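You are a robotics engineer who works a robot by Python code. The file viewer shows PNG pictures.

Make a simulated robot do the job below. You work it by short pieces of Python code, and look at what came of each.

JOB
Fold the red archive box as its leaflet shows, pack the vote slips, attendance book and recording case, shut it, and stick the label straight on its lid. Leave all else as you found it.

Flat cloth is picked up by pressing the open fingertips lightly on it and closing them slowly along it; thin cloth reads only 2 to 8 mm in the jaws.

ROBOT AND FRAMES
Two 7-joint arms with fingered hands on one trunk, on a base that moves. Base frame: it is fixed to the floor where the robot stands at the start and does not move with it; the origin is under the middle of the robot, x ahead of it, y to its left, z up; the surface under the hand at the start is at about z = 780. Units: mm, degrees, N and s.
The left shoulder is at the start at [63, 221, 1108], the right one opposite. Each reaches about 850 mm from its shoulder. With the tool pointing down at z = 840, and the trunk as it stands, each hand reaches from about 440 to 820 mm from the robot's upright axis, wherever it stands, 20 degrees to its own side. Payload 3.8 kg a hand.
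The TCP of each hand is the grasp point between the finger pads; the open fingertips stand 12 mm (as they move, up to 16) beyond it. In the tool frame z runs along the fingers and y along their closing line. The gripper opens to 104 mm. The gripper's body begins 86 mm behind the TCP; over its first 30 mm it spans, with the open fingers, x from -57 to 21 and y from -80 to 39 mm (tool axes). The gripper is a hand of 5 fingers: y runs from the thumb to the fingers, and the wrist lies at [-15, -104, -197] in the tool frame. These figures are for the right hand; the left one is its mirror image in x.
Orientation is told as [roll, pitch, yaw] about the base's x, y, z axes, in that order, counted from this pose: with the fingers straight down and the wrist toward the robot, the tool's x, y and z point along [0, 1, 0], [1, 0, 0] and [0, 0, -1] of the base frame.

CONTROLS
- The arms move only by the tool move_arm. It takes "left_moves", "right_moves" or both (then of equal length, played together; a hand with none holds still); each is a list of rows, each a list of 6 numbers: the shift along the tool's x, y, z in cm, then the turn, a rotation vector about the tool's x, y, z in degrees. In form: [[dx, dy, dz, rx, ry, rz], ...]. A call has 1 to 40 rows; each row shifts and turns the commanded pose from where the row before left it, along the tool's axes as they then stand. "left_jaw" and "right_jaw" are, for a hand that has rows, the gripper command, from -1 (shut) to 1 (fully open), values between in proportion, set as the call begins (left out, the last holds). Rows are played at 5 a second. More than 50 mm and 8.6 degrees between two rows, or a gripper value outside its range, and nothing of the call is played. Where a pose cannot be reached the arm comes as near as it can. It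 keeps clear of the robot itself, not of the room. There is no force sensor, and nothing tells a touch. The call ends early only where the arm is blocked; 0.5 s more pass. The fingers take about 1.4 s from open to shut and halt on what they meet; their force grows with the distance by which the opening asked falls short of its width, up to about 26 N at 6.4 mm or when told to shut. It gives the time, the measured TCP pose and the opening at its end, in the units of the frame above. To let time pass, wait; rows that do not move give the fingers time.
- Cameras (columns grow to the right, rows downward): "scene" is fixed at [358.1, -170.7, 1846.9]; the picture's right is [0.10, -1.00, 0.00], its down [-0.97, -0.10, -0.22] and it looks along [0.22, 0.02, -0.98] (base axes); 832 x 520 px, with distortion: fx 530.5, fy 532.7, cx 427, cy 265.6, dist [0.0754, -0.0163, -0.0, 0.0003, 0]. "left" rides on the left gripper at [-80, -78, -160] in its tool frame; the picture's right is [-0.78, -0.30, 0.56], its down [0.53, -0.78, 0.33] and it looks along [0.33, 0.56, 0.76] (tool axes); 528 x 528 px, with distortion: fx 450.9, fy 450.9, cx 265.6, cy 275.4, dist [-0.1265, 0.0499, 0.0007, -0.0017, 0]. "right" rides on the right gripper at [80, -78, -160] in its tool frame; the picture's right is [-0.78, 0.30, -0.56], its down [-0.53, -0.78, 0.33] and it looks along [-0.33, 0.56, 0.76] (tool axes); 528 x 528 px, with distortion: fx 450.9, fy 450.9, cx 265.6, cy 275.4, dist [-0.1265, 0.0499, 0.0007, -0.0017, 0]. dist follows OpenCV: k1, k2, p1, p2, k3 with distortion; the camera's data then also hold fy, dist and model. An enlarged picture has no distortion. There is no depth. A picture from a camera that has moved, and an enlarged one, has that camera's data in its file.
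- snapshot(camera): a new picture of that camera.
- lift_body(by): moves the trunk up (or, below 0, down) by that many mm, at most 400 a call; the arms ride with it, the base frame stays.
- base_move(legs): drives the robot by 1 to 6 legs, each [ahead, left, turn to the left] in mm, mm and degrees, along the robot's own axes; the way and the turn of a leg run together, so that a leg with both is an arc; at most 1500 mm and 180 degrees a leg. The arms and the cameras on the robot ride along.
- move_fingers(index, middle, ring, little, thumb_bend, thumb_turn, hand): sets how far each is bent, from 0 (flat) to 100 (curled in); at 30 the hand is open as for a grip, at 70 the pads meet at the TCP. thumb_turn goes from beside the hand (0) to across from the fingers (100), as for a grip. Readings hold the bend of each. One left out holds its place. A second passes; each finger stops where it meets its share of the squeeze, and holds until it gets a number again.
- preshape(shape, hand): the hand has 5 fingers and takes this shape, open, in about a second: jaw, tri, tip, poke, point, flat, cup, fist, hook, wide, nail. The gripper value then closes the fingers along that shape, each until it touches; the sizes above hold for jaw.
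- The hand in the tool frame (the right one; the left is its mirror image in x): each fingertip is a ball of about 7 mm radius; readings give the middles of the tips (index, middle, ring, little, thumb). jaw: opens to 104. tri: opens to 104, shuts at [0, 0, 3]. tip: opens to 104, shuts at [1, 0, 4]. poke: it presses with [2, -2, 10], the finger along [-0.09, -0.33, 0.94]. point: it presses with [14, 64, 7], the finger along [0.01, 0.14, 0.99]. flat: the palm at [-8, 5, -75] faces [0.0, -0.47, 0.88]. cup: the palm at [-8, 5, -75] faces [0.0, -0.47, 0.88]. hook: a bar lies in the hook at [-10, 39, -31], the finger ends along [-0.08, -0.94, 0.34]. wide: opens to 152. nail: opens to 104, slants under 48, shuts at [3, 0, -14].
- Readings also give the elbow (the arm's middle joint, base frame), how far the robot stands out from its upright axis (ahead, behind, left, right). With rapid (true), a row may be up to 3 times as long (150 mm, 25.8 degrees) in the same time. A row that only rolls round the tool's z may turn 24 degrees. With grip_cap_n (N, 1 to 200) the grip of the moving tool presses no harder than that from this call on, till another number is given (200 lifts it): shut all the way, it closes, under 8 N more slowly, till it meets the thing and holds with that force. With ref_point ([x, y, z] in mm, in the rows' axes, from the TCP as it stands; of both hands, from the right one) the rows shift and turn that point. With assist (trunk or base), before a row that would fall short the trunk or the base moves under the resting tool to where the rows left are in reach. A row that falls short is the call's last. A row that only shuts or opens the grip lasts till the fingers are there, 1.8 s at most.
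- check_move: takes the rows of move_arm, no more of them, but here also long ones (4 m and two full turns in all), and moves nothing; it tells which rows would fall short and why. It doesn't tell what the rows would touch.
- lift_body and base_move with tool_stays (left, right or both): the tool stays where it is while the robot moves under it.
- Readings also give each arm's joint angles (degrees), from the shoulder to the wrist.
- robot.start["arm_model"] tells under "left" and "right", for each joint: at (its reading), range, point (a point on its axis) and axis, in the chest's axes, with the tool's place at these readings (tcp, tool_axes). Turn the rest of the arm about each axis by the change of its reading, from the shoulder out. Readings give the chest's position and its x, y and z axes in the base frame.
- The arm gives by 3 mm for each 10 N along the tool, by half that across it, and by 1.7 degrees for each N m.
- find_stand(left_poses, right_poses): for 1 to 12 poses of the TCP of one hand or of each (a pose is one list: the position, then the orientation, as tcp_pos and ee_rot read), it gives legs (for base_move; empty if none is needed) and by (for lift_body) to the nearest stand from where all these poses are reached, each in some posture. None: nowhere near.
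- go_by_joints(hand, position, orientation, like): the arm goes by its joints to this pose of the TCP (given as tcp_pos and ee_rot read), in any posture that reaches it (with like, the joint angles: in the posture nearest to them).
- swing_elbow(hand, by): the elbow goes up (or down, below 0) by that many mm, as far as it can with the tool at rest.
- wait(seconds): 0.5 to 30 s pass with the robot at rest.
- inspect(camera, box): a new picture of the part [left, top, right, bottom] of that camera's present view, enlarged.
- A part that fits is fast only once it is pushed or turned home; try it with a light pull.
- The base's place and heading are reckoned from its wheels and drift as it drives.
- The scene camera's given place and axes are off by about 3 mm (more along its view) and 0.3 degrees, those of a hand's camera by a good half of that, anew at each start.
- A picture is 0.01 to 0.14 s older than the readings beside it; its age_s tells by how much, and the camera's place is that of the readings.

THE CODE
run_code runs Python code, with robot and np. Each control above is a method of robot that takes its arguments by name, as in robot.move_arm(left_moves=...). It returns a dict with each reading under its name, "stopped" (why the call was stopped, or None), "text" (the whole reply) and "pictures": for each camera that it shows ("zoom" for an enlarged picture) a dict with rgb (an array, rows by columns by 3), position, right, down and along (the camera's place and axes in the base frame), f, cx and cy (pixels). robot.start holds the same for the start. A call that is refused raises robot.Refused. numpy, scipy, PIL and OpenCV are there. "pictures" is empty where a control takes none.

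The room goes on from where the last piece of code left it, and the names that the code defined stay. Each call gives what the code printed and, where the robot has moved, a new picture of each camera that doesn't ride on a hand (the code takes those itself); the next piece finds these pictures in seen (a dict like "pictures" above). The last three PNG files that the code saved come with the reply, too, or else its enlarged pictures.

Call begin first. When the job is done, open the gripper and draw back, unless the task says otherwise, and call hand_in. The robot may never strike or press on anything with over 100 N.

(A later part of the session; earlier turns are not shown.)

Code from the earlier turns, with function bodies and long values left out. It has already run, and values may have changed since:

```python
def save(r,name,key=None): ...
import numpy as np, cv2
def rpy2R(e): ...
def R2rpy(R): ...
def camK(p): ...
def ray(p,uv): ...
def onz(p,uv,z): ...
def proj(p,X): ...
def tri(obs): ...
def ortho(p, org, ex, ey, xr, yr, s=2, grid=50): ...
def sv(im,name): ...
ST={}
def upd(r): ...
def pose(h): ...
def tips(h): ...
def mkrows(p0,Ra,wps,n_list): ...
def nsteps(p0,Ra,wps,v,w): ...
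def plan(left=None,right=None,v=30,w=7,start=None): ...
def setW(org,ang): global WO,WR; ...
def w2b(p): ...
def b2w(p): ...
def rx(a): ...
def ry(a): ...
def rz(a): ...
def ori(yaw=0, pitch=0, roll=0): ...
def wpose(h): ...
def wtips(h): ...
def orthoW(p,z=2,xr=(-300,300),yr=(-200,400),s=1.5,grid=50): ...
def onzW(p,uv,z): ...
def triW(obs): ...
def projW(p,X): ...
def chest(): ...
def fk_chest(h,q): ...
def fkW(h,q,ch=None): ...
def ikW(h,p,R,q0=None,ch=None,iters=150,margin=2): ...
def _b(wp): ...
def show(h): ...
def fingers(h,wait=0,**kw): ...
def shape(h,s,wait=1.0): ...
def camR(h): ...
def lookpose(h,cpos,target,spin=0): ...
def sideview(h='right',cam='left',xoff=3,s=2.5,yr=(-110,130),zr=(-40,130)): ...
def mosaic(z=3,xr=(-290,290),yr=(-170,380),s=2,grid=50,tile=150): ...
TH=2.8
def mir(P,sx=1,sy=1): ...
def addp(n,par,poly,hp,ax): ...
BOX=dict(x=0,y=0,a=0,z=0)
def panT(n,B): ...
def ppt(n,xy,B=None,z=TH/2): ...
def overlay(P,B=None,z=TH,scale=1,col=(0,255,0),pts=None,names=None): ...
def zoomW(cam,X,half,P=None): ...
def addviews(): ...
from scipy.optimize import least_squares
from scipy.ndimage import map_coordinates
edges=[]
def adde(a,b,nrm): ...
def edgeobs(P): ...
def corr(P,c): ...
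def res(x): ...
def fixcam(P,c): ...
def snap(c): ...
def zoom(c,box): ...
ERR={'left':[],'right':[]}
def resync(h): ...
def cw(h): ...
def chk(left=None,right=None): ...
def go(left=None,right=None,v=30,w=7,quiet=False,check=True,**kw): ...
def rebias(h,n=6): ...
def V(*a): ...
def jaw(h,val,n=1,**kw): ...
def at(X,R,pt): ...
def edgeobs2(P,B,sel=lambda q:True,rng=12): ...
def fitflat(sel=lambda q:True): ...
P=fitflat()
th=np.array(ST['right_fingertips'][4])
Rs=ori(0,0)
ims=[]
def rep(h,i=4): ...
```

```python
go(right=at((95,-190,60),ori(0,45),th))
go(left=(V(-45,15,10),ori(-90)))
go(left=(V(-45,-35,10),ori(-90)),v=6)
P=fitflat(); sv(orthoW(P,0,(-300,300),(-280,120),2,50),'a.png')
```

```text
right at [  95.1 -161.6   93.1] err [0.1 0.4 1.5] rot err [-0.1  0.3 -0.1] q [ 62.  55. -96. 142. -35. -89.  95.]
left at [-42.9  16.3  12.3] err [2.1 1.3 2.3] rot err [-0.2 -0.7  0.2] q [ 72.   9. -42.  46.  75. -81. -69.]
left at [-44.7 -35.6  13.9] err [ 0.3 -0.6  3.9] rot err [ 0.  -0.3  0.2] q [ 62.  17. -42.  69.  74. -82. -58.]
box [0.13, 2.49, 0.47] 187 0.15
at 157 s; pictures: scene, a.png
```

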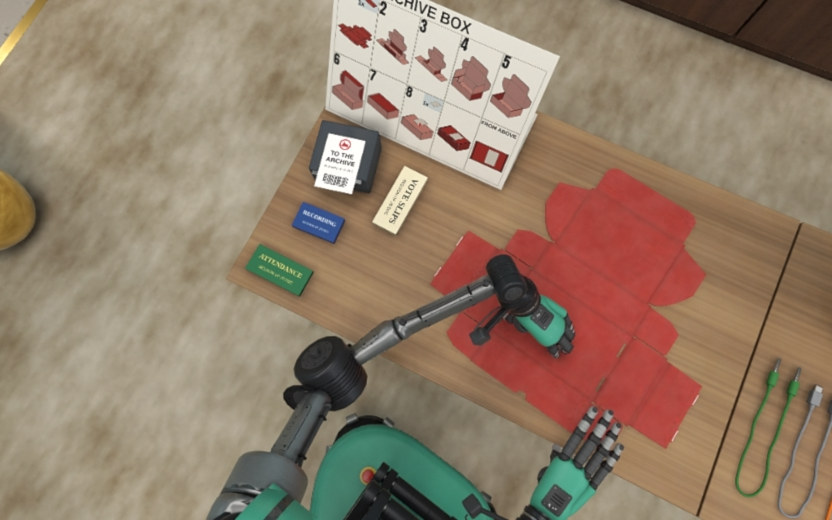

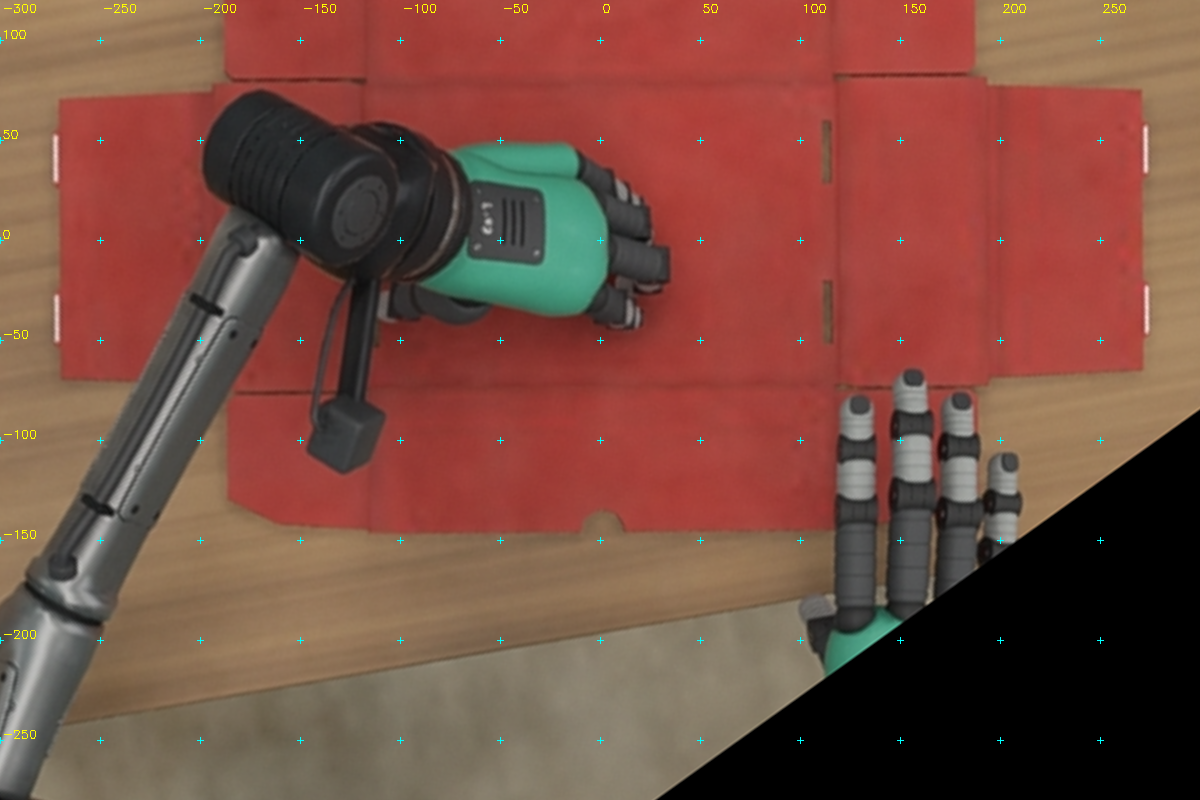

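```python
go(left=[(V(-45,-35,60),ori(-90)),(V(-220,40,80),ori(-10))],right=[at((140,-170,90),ori(0,25),th),(V(220,40,80),ori(10))])
shape('left','poke',0); shape('right','poke',1.5)
print(ST['left_fingertips'],ST['right_fingertips'])
il=np.array(ST['left_fingertips'][0]); ir=np.array(ST['right_fingertips'][0])
go(left=at((-235,88,20),ori(-10),il),right=at((235,92,20),ori(10),ir))
for z in (10,8,7,6,5,4):
    go(left=at((-235,88,z),ori(-10),il),right=at((235,92,z),ori(10),ir),quiet=True); print(z); rep('left',0); rep('right',0)
```

```text
Traceback (most recent call last):
  File "code26", line 2, in <module>
    go(left=[(V(-45,-35,60),ori(-90)),(V(-220,40,80),ori(-10))],right=[at((140,-170,90),ori(0,25),th),(V(220,40,80),ori(10))])
    ~~^^^^^^^^^^^^^^^^^^^^^^^^^^^^^^^^^^^^^^^^^^^^^^^^^^^^^^^^^^^^^^^^^^^^^^^^^^^^^^^^^^^^^^^^^^^^^^^^^^^^^^^^^^^^^^^^^^^^^^^^
  File "code17", line 36, in go
    if 'every row' not in t: raise RuntimeError('not run: '+t)
                             ^^^^^^^^^^^^^^^^^^^^^^^^^^^^^^^^^
RuntimeError: not run: right hand would fall short: row 2, 3 (row 2: joint 4 at its end (1 is at the shoulder); short by 19.0 mm and 7.0 degrees; another posture of the arm reaches the last pose; with assist the robot looks for a place from which the rows are in reach)
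at 157 s; pictures: scene
```

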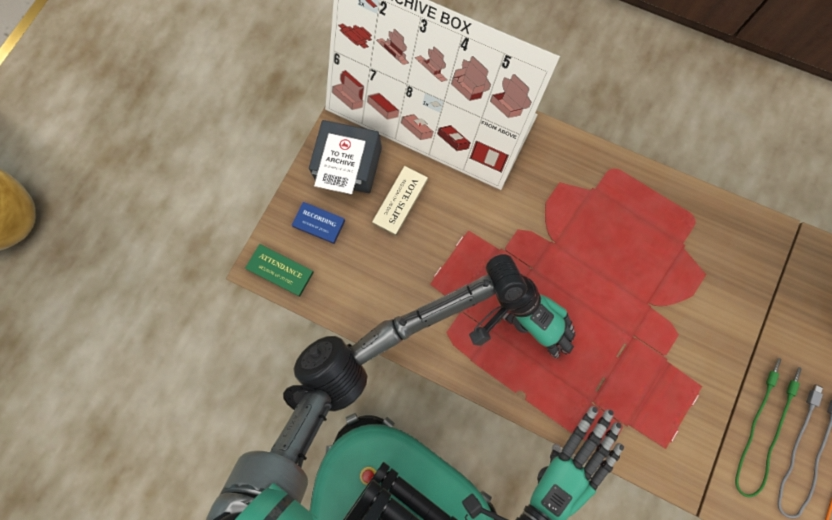

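```python
go(left=[(V(-45,-35,60),ori(-90)),(V(-220,40,80),ori(-10))],right=[at((130,-120,70),ori(0,30),th),(V(220,40,80),ori(10))])
shape('left','poke',0); shape('right','poke',1.5)
print(ST['left_fingertips'],ST['right_fingertips'])
il=np.array(ST['left_fingertips'][0]); ir=np.array(ST['right_fingertips'][0])
go(left=at((-235,88,20),ori(-10),il),right=at((235,92,20),ori(10),ir))
for z in (10,8,7,6,5,4):
    go(left=at((-235,88,z),ori(-10),il),right=at((235,92,z),ori(10),ir),quiet=True); print(z); rep('left',0); rep('right',0)
```

```text
left at [-221.8   37.2   79.4] err [-1.8 -2.8 -0.6] rot err [-0.  -0.1 -0.2] q [ 57.  34. -33.  88.  40. -77.  17.]
right at [221.6  40.1  79.3] err [ 1.6  0.1 -0.7] rot err [-0.1  0.3  0. ] q [ 88.  52. -81.  88.  64. -56.  31.]
[[-3.1, 0.5, 2.2], [8.1, -3.9, -46.9], [24.7, -7.1, -55.7], [37.3, -8.2, -62.6], [-5.8, -4.2, -40.3]] [[4.6, -11.9, -1.6], [-8.4, -4.5, -47.3], [-24.8, -8.2, -54.9], [-37.5, -8.7, -60.7], [16.0, 8.9, -38.8]]
left at [-239.2   87.7   22. ] err [-1.1 -0.3 -0.2] rot err [-0.3 -0.   0.2] q [ 60.  28. -35.  68.  39. -66.   8.]
right at [240.  104.3  18.3] err [ 2.5 -0.3 -0.1] rot err [0.2 0.1 0.1] q [ 85.  39. -82.  61.  70. -46.  17.]
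left at [-239.8   84.2   10.7] err [-1.7 -3.8 -1.5] rot err [-0.3  0.1  0.2] q [ 59.  28. -35.  68.  39. -64.   8.]
10
[-1.7 -3.8 -1.5 -0.3  0.1  0.2] [-236.7   84.2    8.5] [-3.1, 0.5, 2.2]
[0.5 0.4 0.  0.1 0.1 0.1] [235.6  92.4  10. ] [4.6, -11.9, -1.6]
8
[-0.6 -1.8 -0.3 -0.3  0.1  0.2] [-235.6   86.2    7.7] [-3.1, 0.5, 2.2]
[ 0.5 -1.2 -0.3  0.2  0.1  0.1] [235.6  90.8   7.7] [4.6, -11.9, -1.6]
7
[-0.6 -1.5  0.3 -0.2  0.   0.2] [-235.6   86.5    7.3] [-3.1, 0.5, 2.2]
[ 0.7 -1.2  0.8  0.2  0.1  0. ] [235.7  90.8   7.8] [4.6, -11.9, -1.6]
6
[-0.6 -0.9  0.6 -0.2  0.   0. ] [-236.6   85.4    6.7] [-2.4, -1.3, 2.1]
[ 1.4 -2.3  0.8  0.2  0.1  0.1] [236.4  89.7   6.8] [4.6, -11.9, -1.6]
5
[-0.6 -0.6  1.8 -0.3 -0.   0.2] [-237.    86.5    6.8] [-1.8, -0.6, 2.2]
[ 1.7 -2.4  1.7  0.2  0.1  0. ] [236.7  89.6   6.7] [4.6, -11.9, -1.6]
right at [239.  103.2   6.8] err [ 1.5 -1.3  4.4] rot err [0.3 0.2 0.1] q [ 84.  38. -82.  60.  70. -45.  17.]
4
[-0.6 -0.6  3.  -0.2 -0.1  0.2] [-237.    86.5    7. ] [-1.8, -0.6, 2.2]
[ 1.5 -1.3  4.4  0.3  0.2  0.1] [237.9  92.8   8.3] [2.9, -10.0, -1.5]
at 170 s; pictures: scene
```

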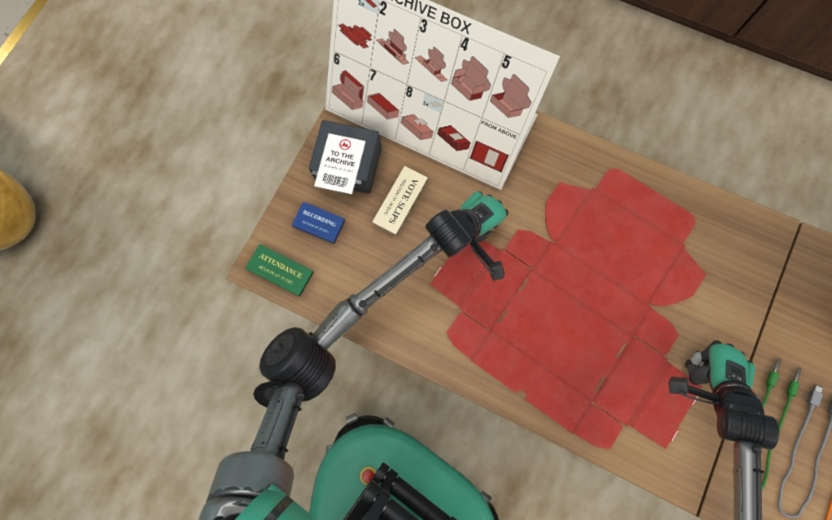

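```python
go(left=[at((-235,82,6.5),ori(-10),il),at((-235,27,6.5),ori(-10),il)],right=[at((235,85,6.5),ori(10),ir),at((235,27,6.5),ori(10),ir)],v=6)
rep('left',0); rep('right',0)
go(left=at((-240,40,70),ori(-10),il),right=at((240,40,70),ori(10),ir))
BOX['y']=-48
P=fitflat(); sv(overlay(P,scale=1.5),'a.png')
```

```text
left at [-237.5   25.5    9.9] err [ 0.6 -1.6  1.2] rot err [-0.2  0.   0.2] q [ 49.  36. -34.  87.  39. -68.  17.]
right at [237.8  41.1  11.2] err [0.4 1.5 6.3] rot err [0.7 0.5 0.1] q [ 81.  51. -82.  84.  60. -47.  31.]
[ 0.6 -1.6  1.2 -0.2  0.   0.2] [-234.9   23.5    8. ] [-2.9, -1.5, 1.9]
[0.4 1.5 6.3 0.7 0.5 0.1] [235.3  45.3   7.7] [1.7, 4.6, 3.6]
left at [-243.6   37.2   73.8] err [-0.4 -2.8  1.6] rot err [-0.3 -0.   0.2] q [ 56.  36. -32.  87.  42. -75.  15.]
right at [243.4  51.8  68.3] err [ 0.9 -0.7 -0.1] rot err [-0.   0.1  0. ] q [ 87.  51. -80.  83.  66. -54.  26.]
box [1.55, -42.6, 1.04] 165 0.16
at 175 s; pictures: scene, a.png
```

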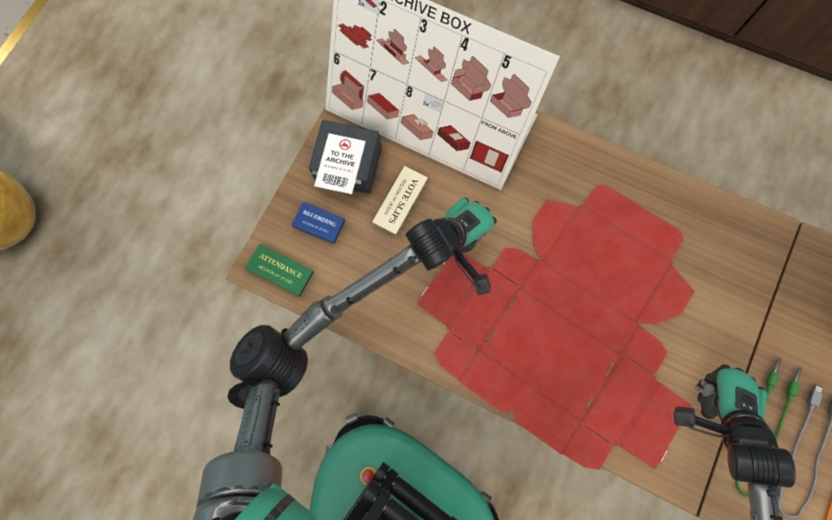

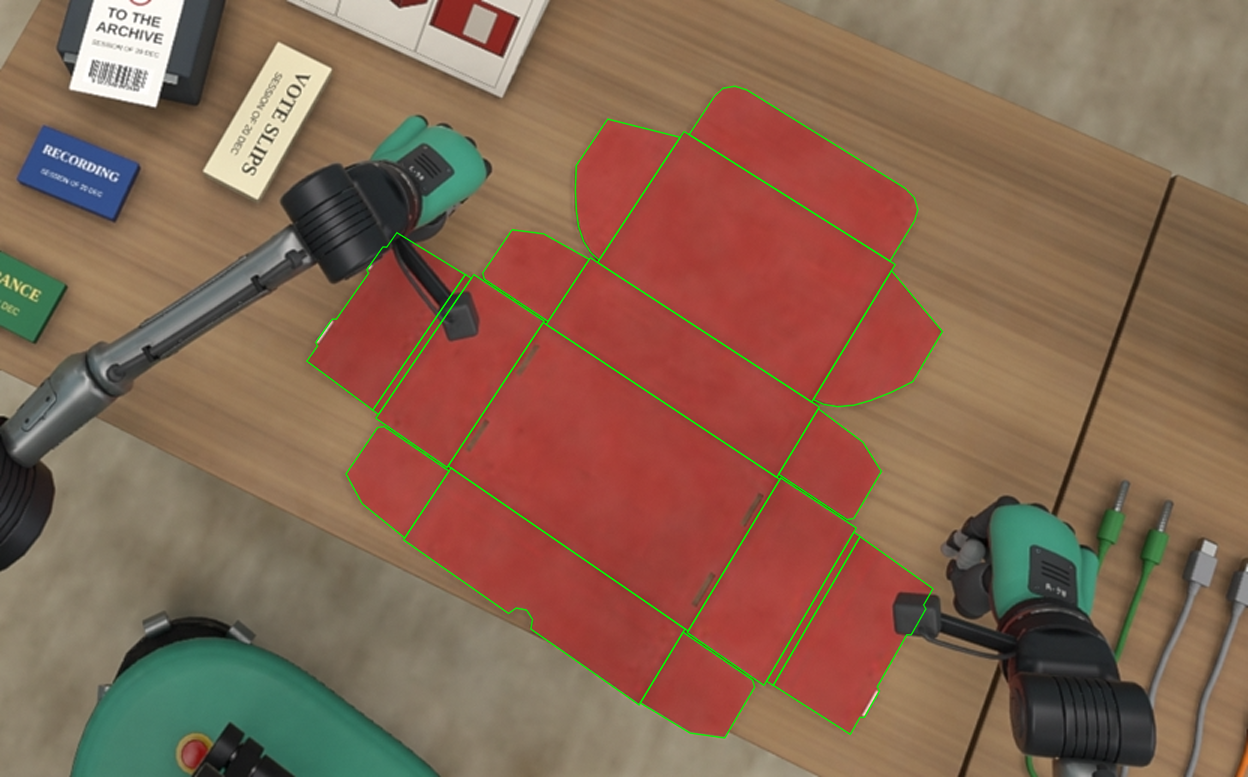

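```python
def bx(p): return np.array(p,float)@rz(BOX['a']).T+V(BOX['x'],BOX['y'],0)
def bori(yaw=0,pitch=0,roll=0): return ori(yaw+BOX['a'],pitch,roll)
shape('left','jaw',0); shape('right','nail',1.0); jaw('right',-0.4); upd(robot.wait(seconds=0.5))
for i in range(3): fingers('right',index=5,middle=5,ring=5,little=5)
print(ST['right_fingertips'],ST['left_fingertips'])
th=np.array(ST['right_fingertips'][4])
go(left=[(bx((-45,10,50)),bori(-90)),(bx((-45,10,18)),bori(-90))])
go(left=(bx((-45,10,8)),bori(-90)),v=5)
def Fpt(t,r,x=103,off=8.4):
    t=np.radians(t); return bx((x,-75.5-r*np.cos(t)-off*np.sin(t),1.4+r*np.sin(t)-off*np.cos(t)))
Rs=ori(0,10)
wp=[at(bx((120,-170,60)),Rs,th),at(bx((103,-168,-12)),Rs,th)]
print(chk(right=wp+[at(Fpt(t,60),Rs,th) for t in (20,60,110)]))
print([ (at(bx((103,-168,-12)),Rs,th)[0]+Rs@np.array(t)).round() for t in ST['right_fingertips']])
```

```text
[[11.1, 91.6, -19.2], [-11.4, 83.4, -6.2], [-30.1, 70.6, -10.5], [-47.3, 54.7, -23.7], [2.0, -24.2, -15.4]] [[-5.5, 57.7, 3.2], [10.7, 58.7, 4.0], [26.5, 59.9, 0.1], [41.5, 53.8, -17.0], [-0.7, -61.0, 2.3]]
left at [-43.2 -33.2  16.1] err [ 0.4  0.2 -1.9] rot err [-0.1  0.1  0. ] q [ 62.  17. -43.  69.  74. -82. -57.]
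left at [-42.4 -34.   12.4] err [ 1.2 -0.6  4.4] rot err [ 0.2 -0.8 -0.1] q [ 62.  17. -43.  68.  74. -81. -58.]
every row is in reach
[array([ 98., -95.,  12.]), array([120., -86.,   6.]), array([141., -95.,  11.]), array([ 162., -115.,   23.]), array([ 108., -209.,  -12.])]
at 189 s; pictures: scene
```

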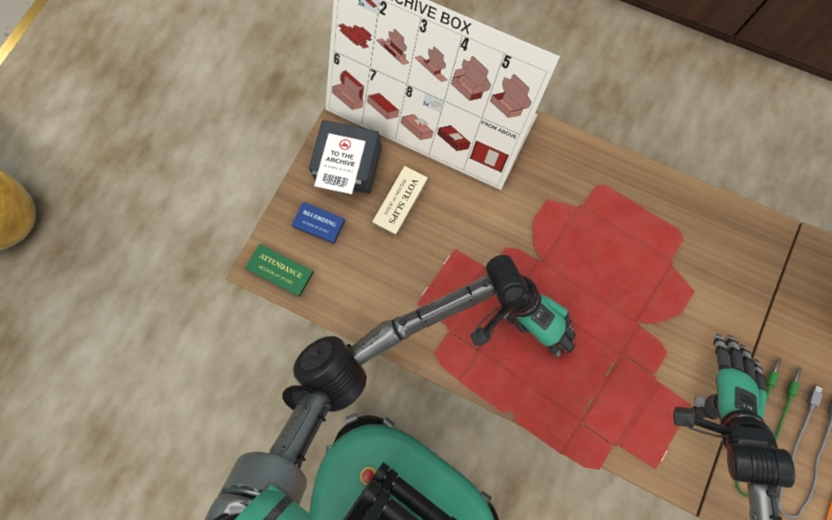

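```python
print(ST['right_bend'])
fingers('right',index=0,middle=0,ring=0,little=0,wait=1); print(ST['right_bend'],ST['right_fingertips'])
th=np.array(ST['right_fingertips'][4])
Rs=ori(0,18)
wp=[at(bx((150,-120,70)),Rs,th),at(bx((103,-170,30)),Rs,th),at(bx((103,-168,-10)),Rs,th)]
print(chk(right=wp+[at(Fpt(t,60),Rs,th) for t in (20,60,110)]))
print([ (wp[-1][0]+Rs@np.array(t)).round() for t in ST['right_fingertips']])
go(right=wp[:2]); go(right=wp[2],v=10)
sv(overlay(snap('right'),scale=2),'a.png')
```

```text
[5.0, 5.0, 5.0, 4.0, 40.0, 100.0]
[1.0, 1.0, 0.0, 1.0, 40.0, 100.0] [[11.4, 96.1, -24.4], [-10.6, 106.0, -19.3], [-32.7, 98.0, -24.0], [-53.7, 76.0, -36.3], [2.0, -24.2, -15.4]]
every row is in reach
[array([ 98., -97.,  36.]), array([120., -86.,  34.]), array([142., -95.,  36.]), array([ 163., -120.,   41.]), array([ 108., -209.,  -10.])]
right at [ 110.6 -183.2   24. ] err [ 1.  -0.2  1.2] rot err [ 0.1  0.3 -0.5] q [ 66.  58. -92. 141.  -1. -82.  92.]
right at [ 110.5 -181.8  -15.9] err [ 0.9 -0.9  1.3] rot err [ 0.   0.4 -0.3] q [ 64.  57. -95. 135.  -7. -79.  95.]
at 195 s; pictures: scene, a.png
```

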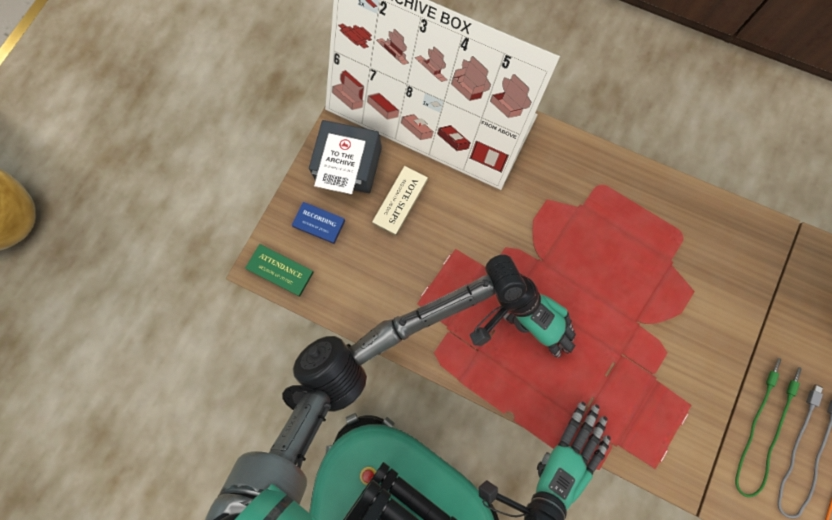

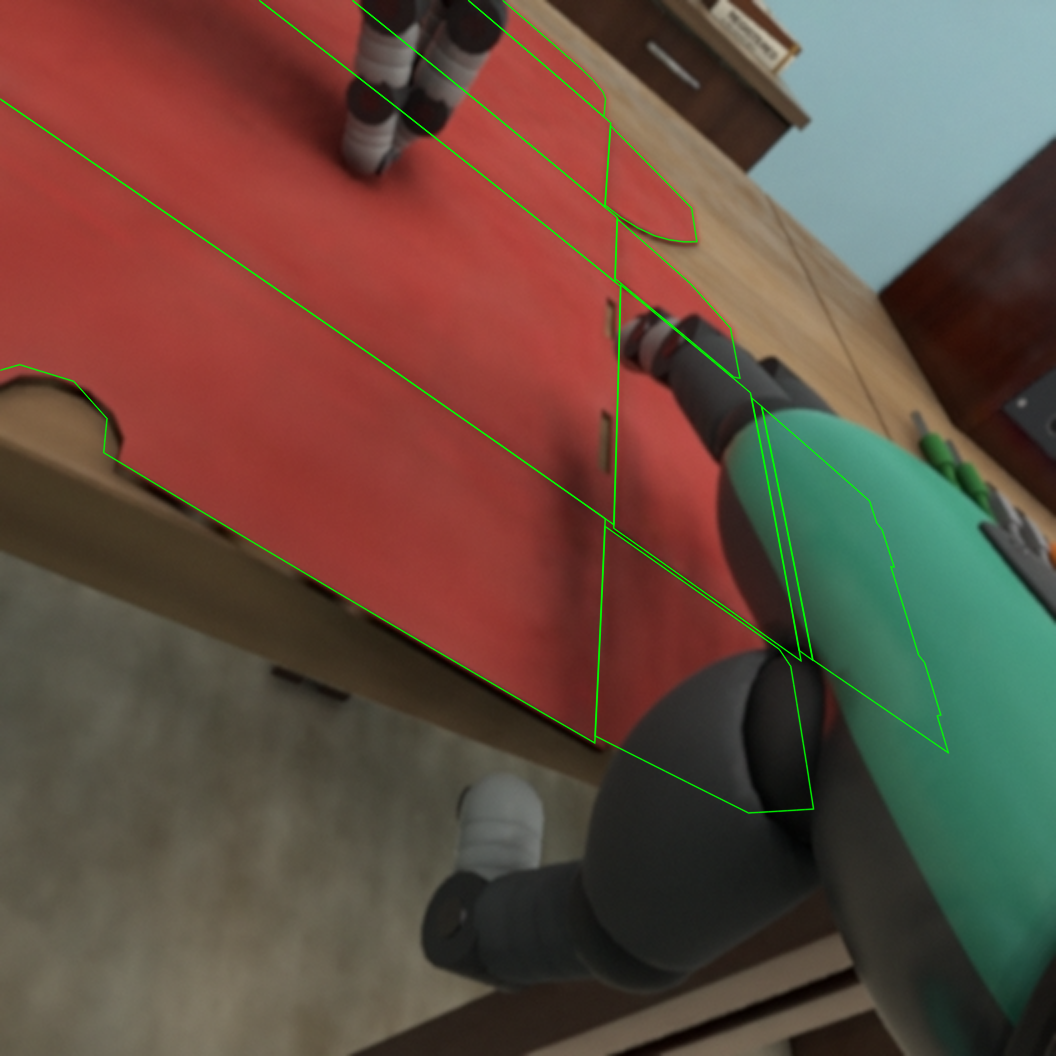

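```python
go(right=at(bx((103,-147,-10)),Rs,th),v=7); rep('right')
go(right=at(bx((103,-146.5,2)),Rs,th),v=4); rep('right')
go(right=at(bx((103,-146,9)),Rs,th),v=4); rep('right')
sv(overlay(snap('right'),{**BOX,'F':13},scale=2),'a.png')
```

```text
right at [ 110.2 -160.5  -15.5] err [ 1.  -0.5  1.7] rot err [ 0.   0.3 -0.4] q [ 64.  56. -94. 132.  -4. -77.  93.]
[ 1.  -0.5  1.7  0.   0.3 -0.4] [ 108.  -188.2   -8.3] [2.0, -24.2, -15.4]
right at [ 110.9 -160.2   -4.2] err [ 1.7 -0.7  1. ] rot err [ 0.2  0.3 -0.4] q [ 65.  56. -92. 134.  -3. -78.  92.]
[ 1.7 -0.7  1.   0.2  0.3 -0.4] [ 108.7 -188.6    0.8] [2.1, -25.5, -13.6]
right at [ 108.9 -159.4    2. ] err [-0.3 -0.5  0.2] rot err [ 0.2  0.3 -0.4] q [ 66.  56. -92. 134.  -2. -78.  92.]
[-0.3 -0.5  0.2  0.2  0.3 -0.4] [ 106.6 -187.9    7. ] [2.1, -25.5, -13.6]
at 198 s; pictures: scene, a.png
```

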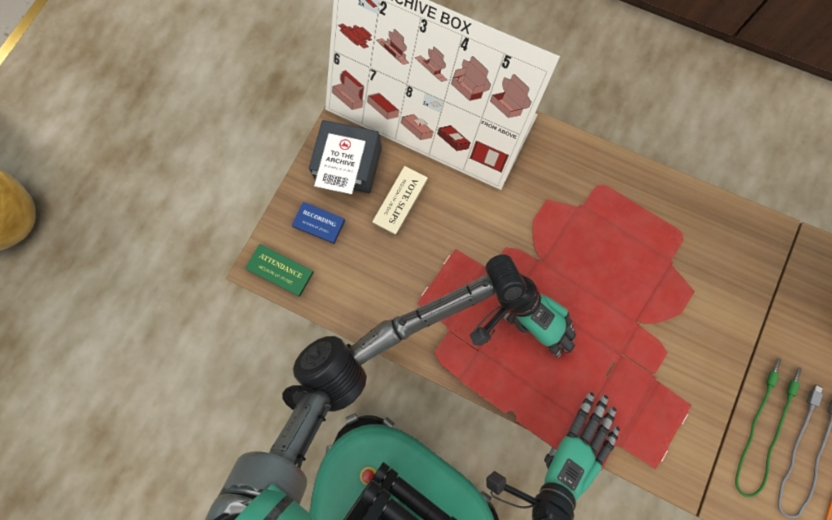

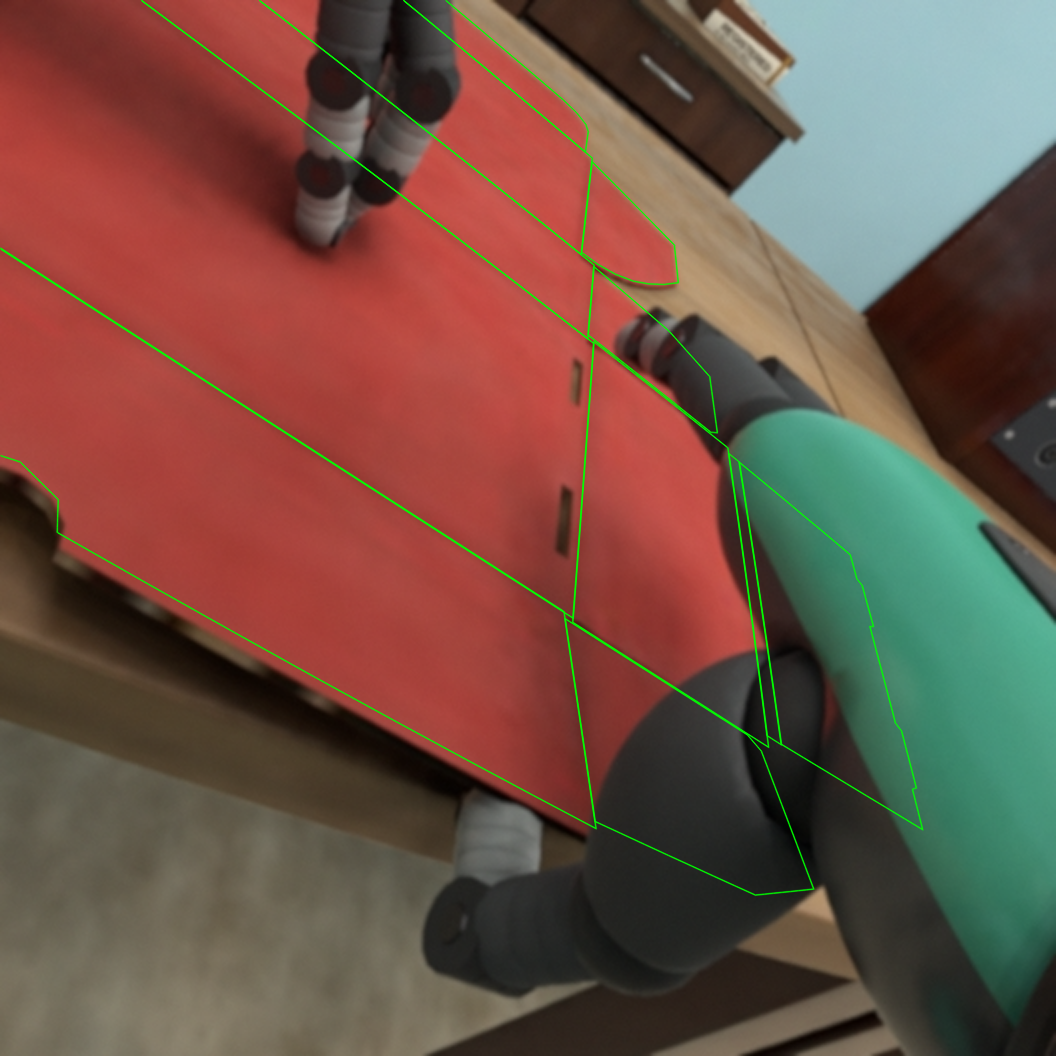

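```python
go(right=[at(bx((103,-140,12)),Rs,th)]+[at(Fpt(t,r,x),Rs,th) for t,r,x in((24,62,100),(32,61,97),(40,60,94),(50,60,90),(60,60,86),(70,60,83),(80,60,80),(90,60,80))],v=6); rep('right')
Pa=snap('left'); Pr=snap('right')
go(right=[at(Fpt(t,60,80),Rs,th) for t in (80,70,60,50,40)],v=8); upd(robot.wait(seconds=1))
Pb=snap('left')
sv(np.hstack([overlay(Pa,{**BOX,'F':90}),overlay(Pb,{**BOX,'F':70})]),'a.png')
sv(np.hstack([overlay(Pr,{**BOX,'F':90}),overlay(snap('right'),{**BOX,'F':70})]),'b.png')
sv(overlay(zoomW('scene',bx((0,-30,0)),90),{**BOX,'F':70},scale=1.5),'c.png')
```

```text
right at [ 86.  -99.7  54.8] err [ 0.9 -2.4  0.6] rot err [ 0.   0.3 -0.3] q [ 75.  50. -86. 127.  12. -79.  86.]
[ 0.9 -2.4  0.6  0.   0.3 -0.3] [  86. -131.   60.] [-0.1, -28.2, -14.6]
right at [  85.5 -139.4   28.5] err [-0.3  0.8  2.2] rot err [ 0.   0.3 -0.4] q [ 70.  51. -89. 132.   5. -82.  89.]
at 208 s; pictures: scene, a.png, b.png, c.png
```

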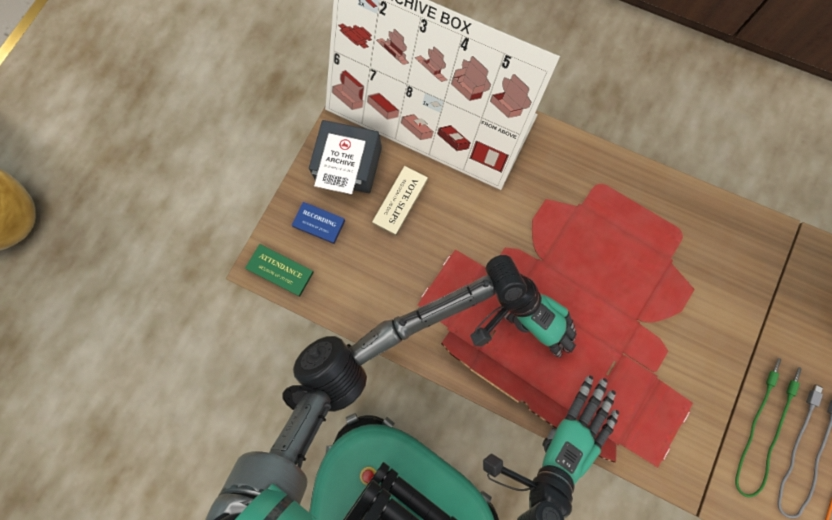

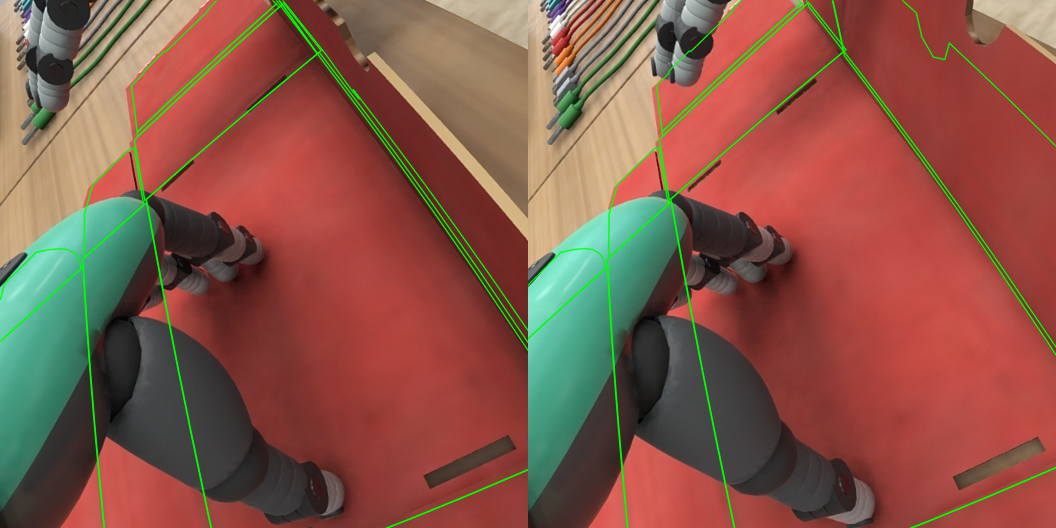

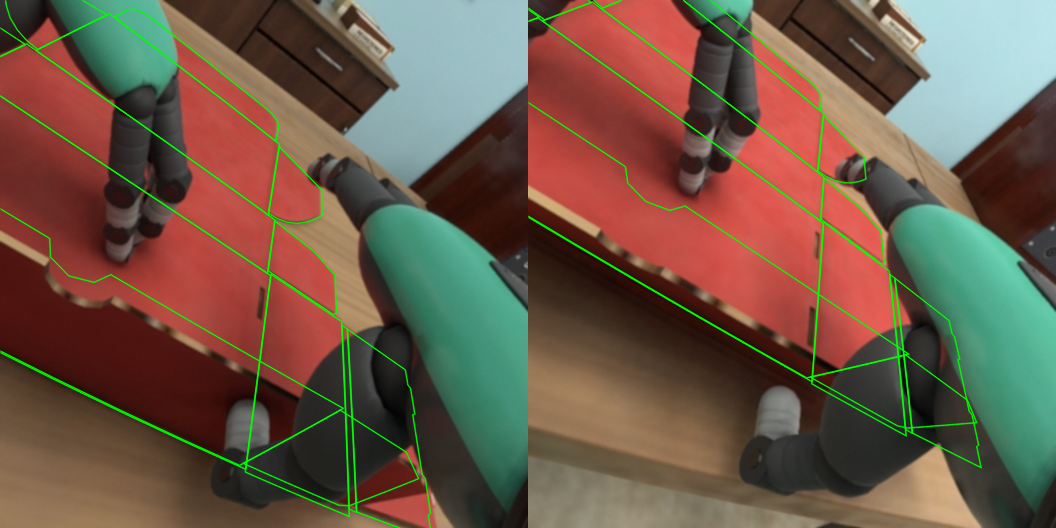

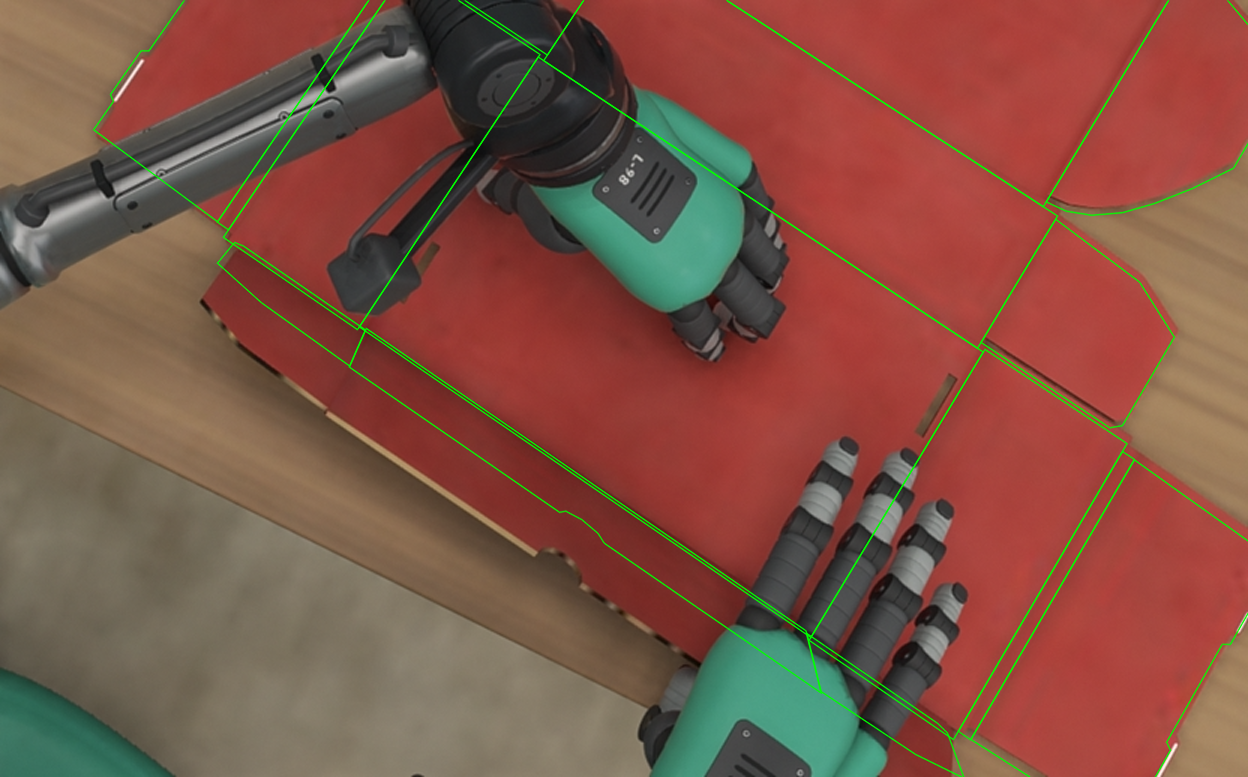

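```python
def fitpts(obs,names,B=None,show_=True):
    B=dict(BOX if B is None else B)
    def f(x):
        b={**B,**dict(zip(names,x))}
        return np.concatenate([(projW(P,ppt(n,xy,b,z))[0]-np.array(uv))/P['f']*np.linalg.norm(b2w(P['position'])-ppt(n,xy,b,z)) for P,uv,n,xy,z in obs])
    s=least_squares(f,[B.get(n,0) for n in names]); out=dict(zip(names,[round(float(t),1) for t in s.x]))
    if show_: print(out,'res mm',s.fun)
    return out
Zs=zoomW('scene',bx((0,-30,0)),90)
P=fitflat(lambda q:q[1]>-76)
o=fitpts([(Zs,(327/1.5,413/1.5),'F',(-116.3,-148.3),TH/2),(Zs,(535/1.5,553/1.5),'F',(-11,-148.3),TH/2),(Zs,(202/1.5,302/1.5),'eFL',(-187.2,-130.5),TH/2)],['F','eFL'])
print(wtips('right')[4],ST['right_fingertips'][4],Fpt(o['F'],60,80))
```

```text
box [2.88, -40.99, 1.78] 129 0.14
{'F': 52.6, 'eFL': -0.4} res mm [-0.7 -0.6  0.3  0.3 -1.2 -0.7]
[  83.4 -167.1   35.9] [2.1, -23.7, -15.7] [  86.5 -157.1   44. ]
at 208 s; pictures: 384_zoom.png, 385_zoom.png
```

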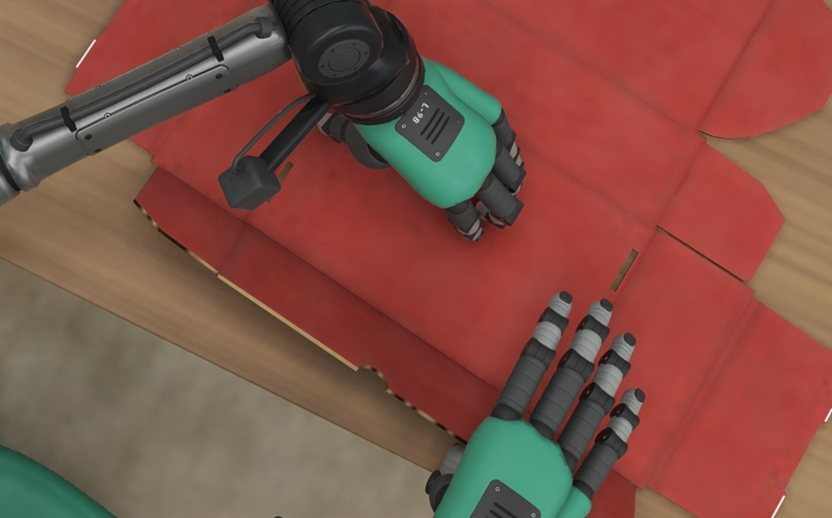

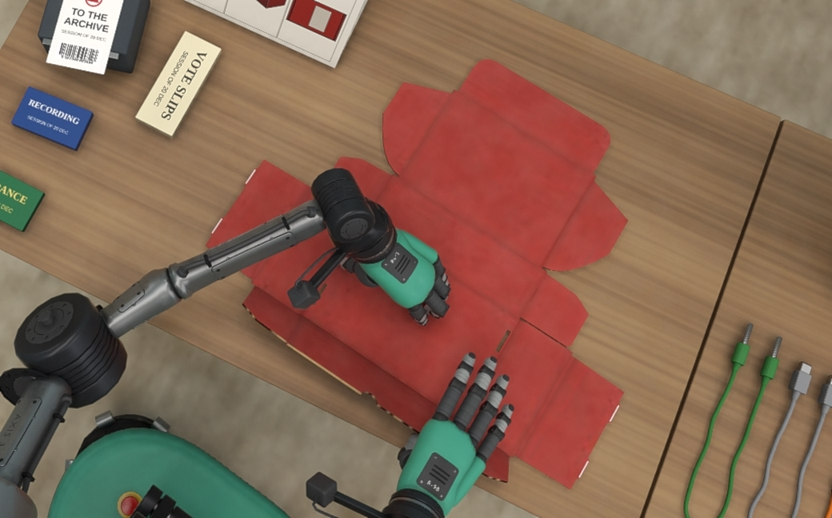

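```python
BOX['F']=52.6
go(left=(cw('left')[0]-[0,0,1.5],cw('left')[1]),v=5)
go(right=[at(Fpt(t,63,62),Rs,th) for t in (45,55,65,75,85,95,105,112,120)],v=6); rep('right')
Z1=zoomW('scene',bx((0,-30,0)),90)
go(right=[at(Fpt(t,63,62),Rs,th) for t in (110,100,90,80,70,60)],v=8); upd(robot.wait(seconds=1))
P=fitflat(lambda q:q[1]>-76)
Z2=zoomW('scene',bx((0,-30,0)),90)
sv(overlay(Z1,{**BOX,'F':115},scale=1.5),'a.png'); sv(overlay(Z2,{**BOX,'F':82},scale=1.5),'b.png')
```

```text
left at [-42.2 -32.4  11.7] err [1.4 1.  5.2] rot err [ 0.4 -0.9  0.2] q [ 62.  17. -43.  69.  74. -80. -58.]
right at [ 68.9 -63.   56.4] err [ 0.4 -0.5  3.4] rot err [ 0.   0.3 -0.4] q [ 76.  44. -85. 119.  14. -77.  83.]
[ 0.4 -0.5  3.4  0.   0.3 -0.4] [ 67.6 -93.1  61.8] [1.1, -26.9, -14.4]
right at [  70.2 -124.9   47.1] err [-0.2  0.6  2.5] rot err [ 0.   0.3 -0.4] q [ 73.  47. -88. 130.   9. -84.  88.]
box [2.9, -41.06, 1.79] 129 0.12
at 220 s; pictures: scene, a.png, b.png
```

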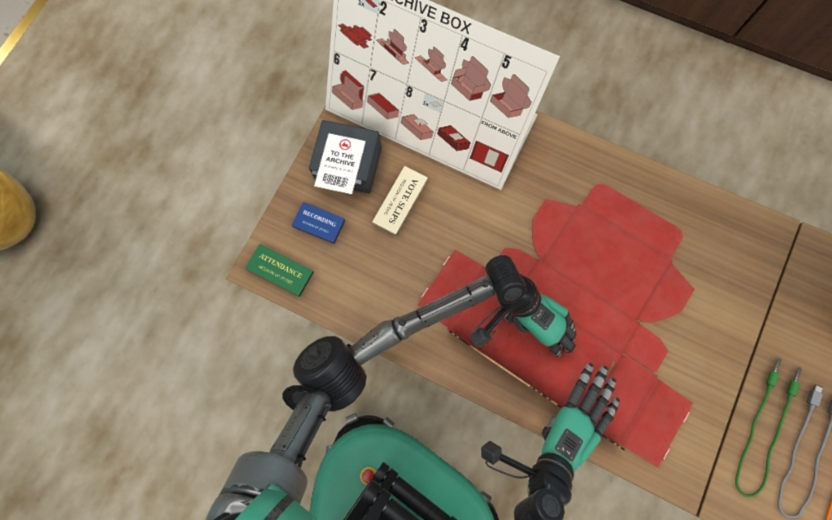

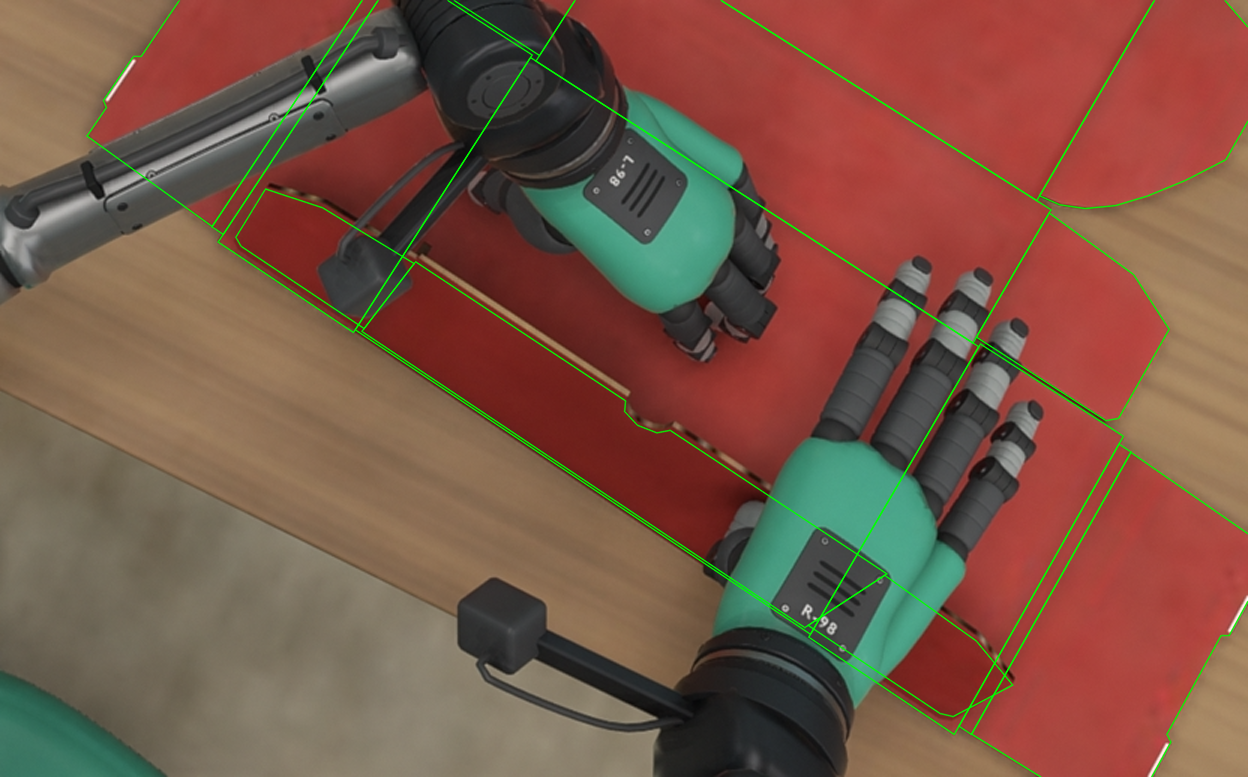

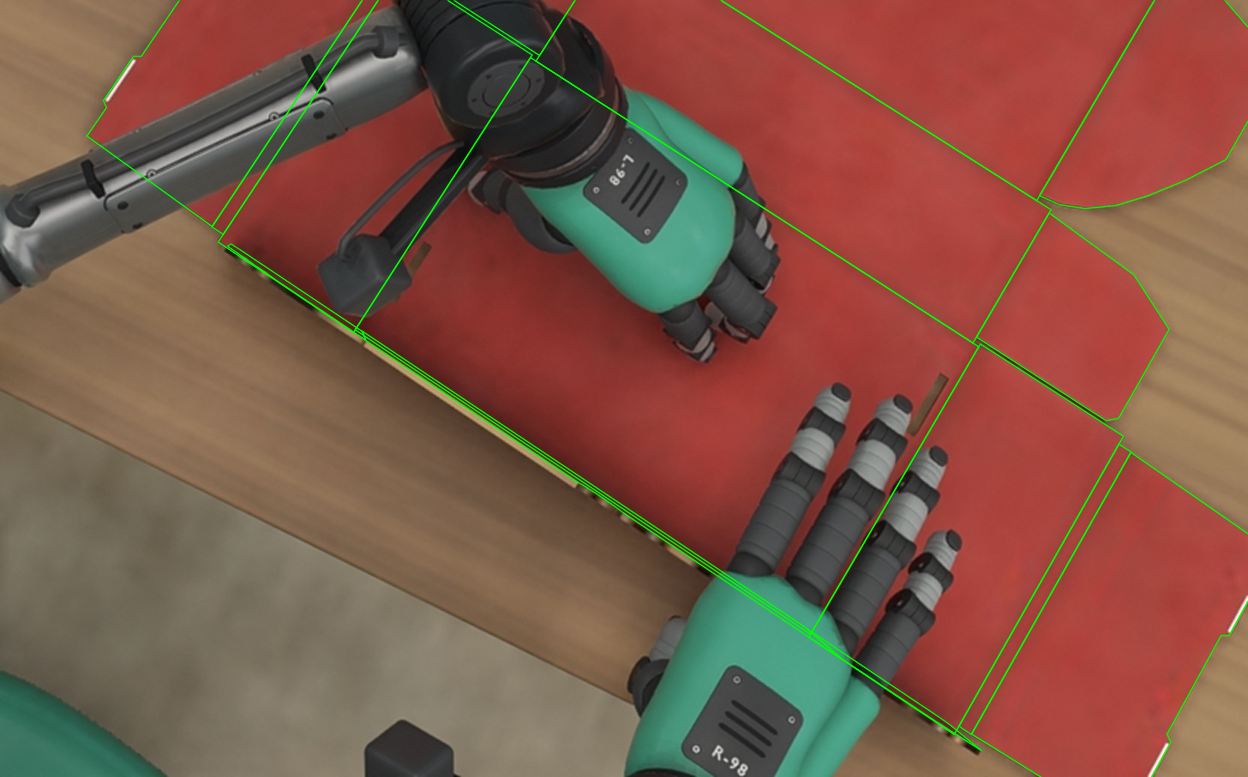

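```python
go(right=[at(Fpt(t,63,62),Rs,th) for t in (75,85,95,105,115,123,131)],v=6); rep('right')
go(right=[at(Fpt(t,63,62),Rs,th) for t in (120,110,100,90,80,70,60)],v=8); upd(robot.wait(seconds=3))
P=fitflat(lambda q:q[1]>-76)
Z2=zoomW('scene',bx((0,-30,0)),90)
sv(overlay(Z2,{**BOX,'F':90},z=1.4,scale=1.5),'b.png')
```

```text
right at [ 68.5 -54.7  50.5] err [ 0.4 -2.8  3.2] rot err [ 0.   0.4 -0.2] q [ 76.  43. -85. 117.  14. -75.  83.]
[ 0.4 -2.8  3.2  0.   0.4 -0.2] [ 66.9 -85.   55.6] [1.5, -27.3, -14.2]
right at [  71.4 -125.6   46.6] err [1. 0. 2.] rot err [ 0.   0.3 -0.4] q [ 72.  48. -87. 131.   9. -83.  88.]
box [2.97, -41.14, 1.82] 129 0.13
at 234 s; pictures: scene, b.png
```

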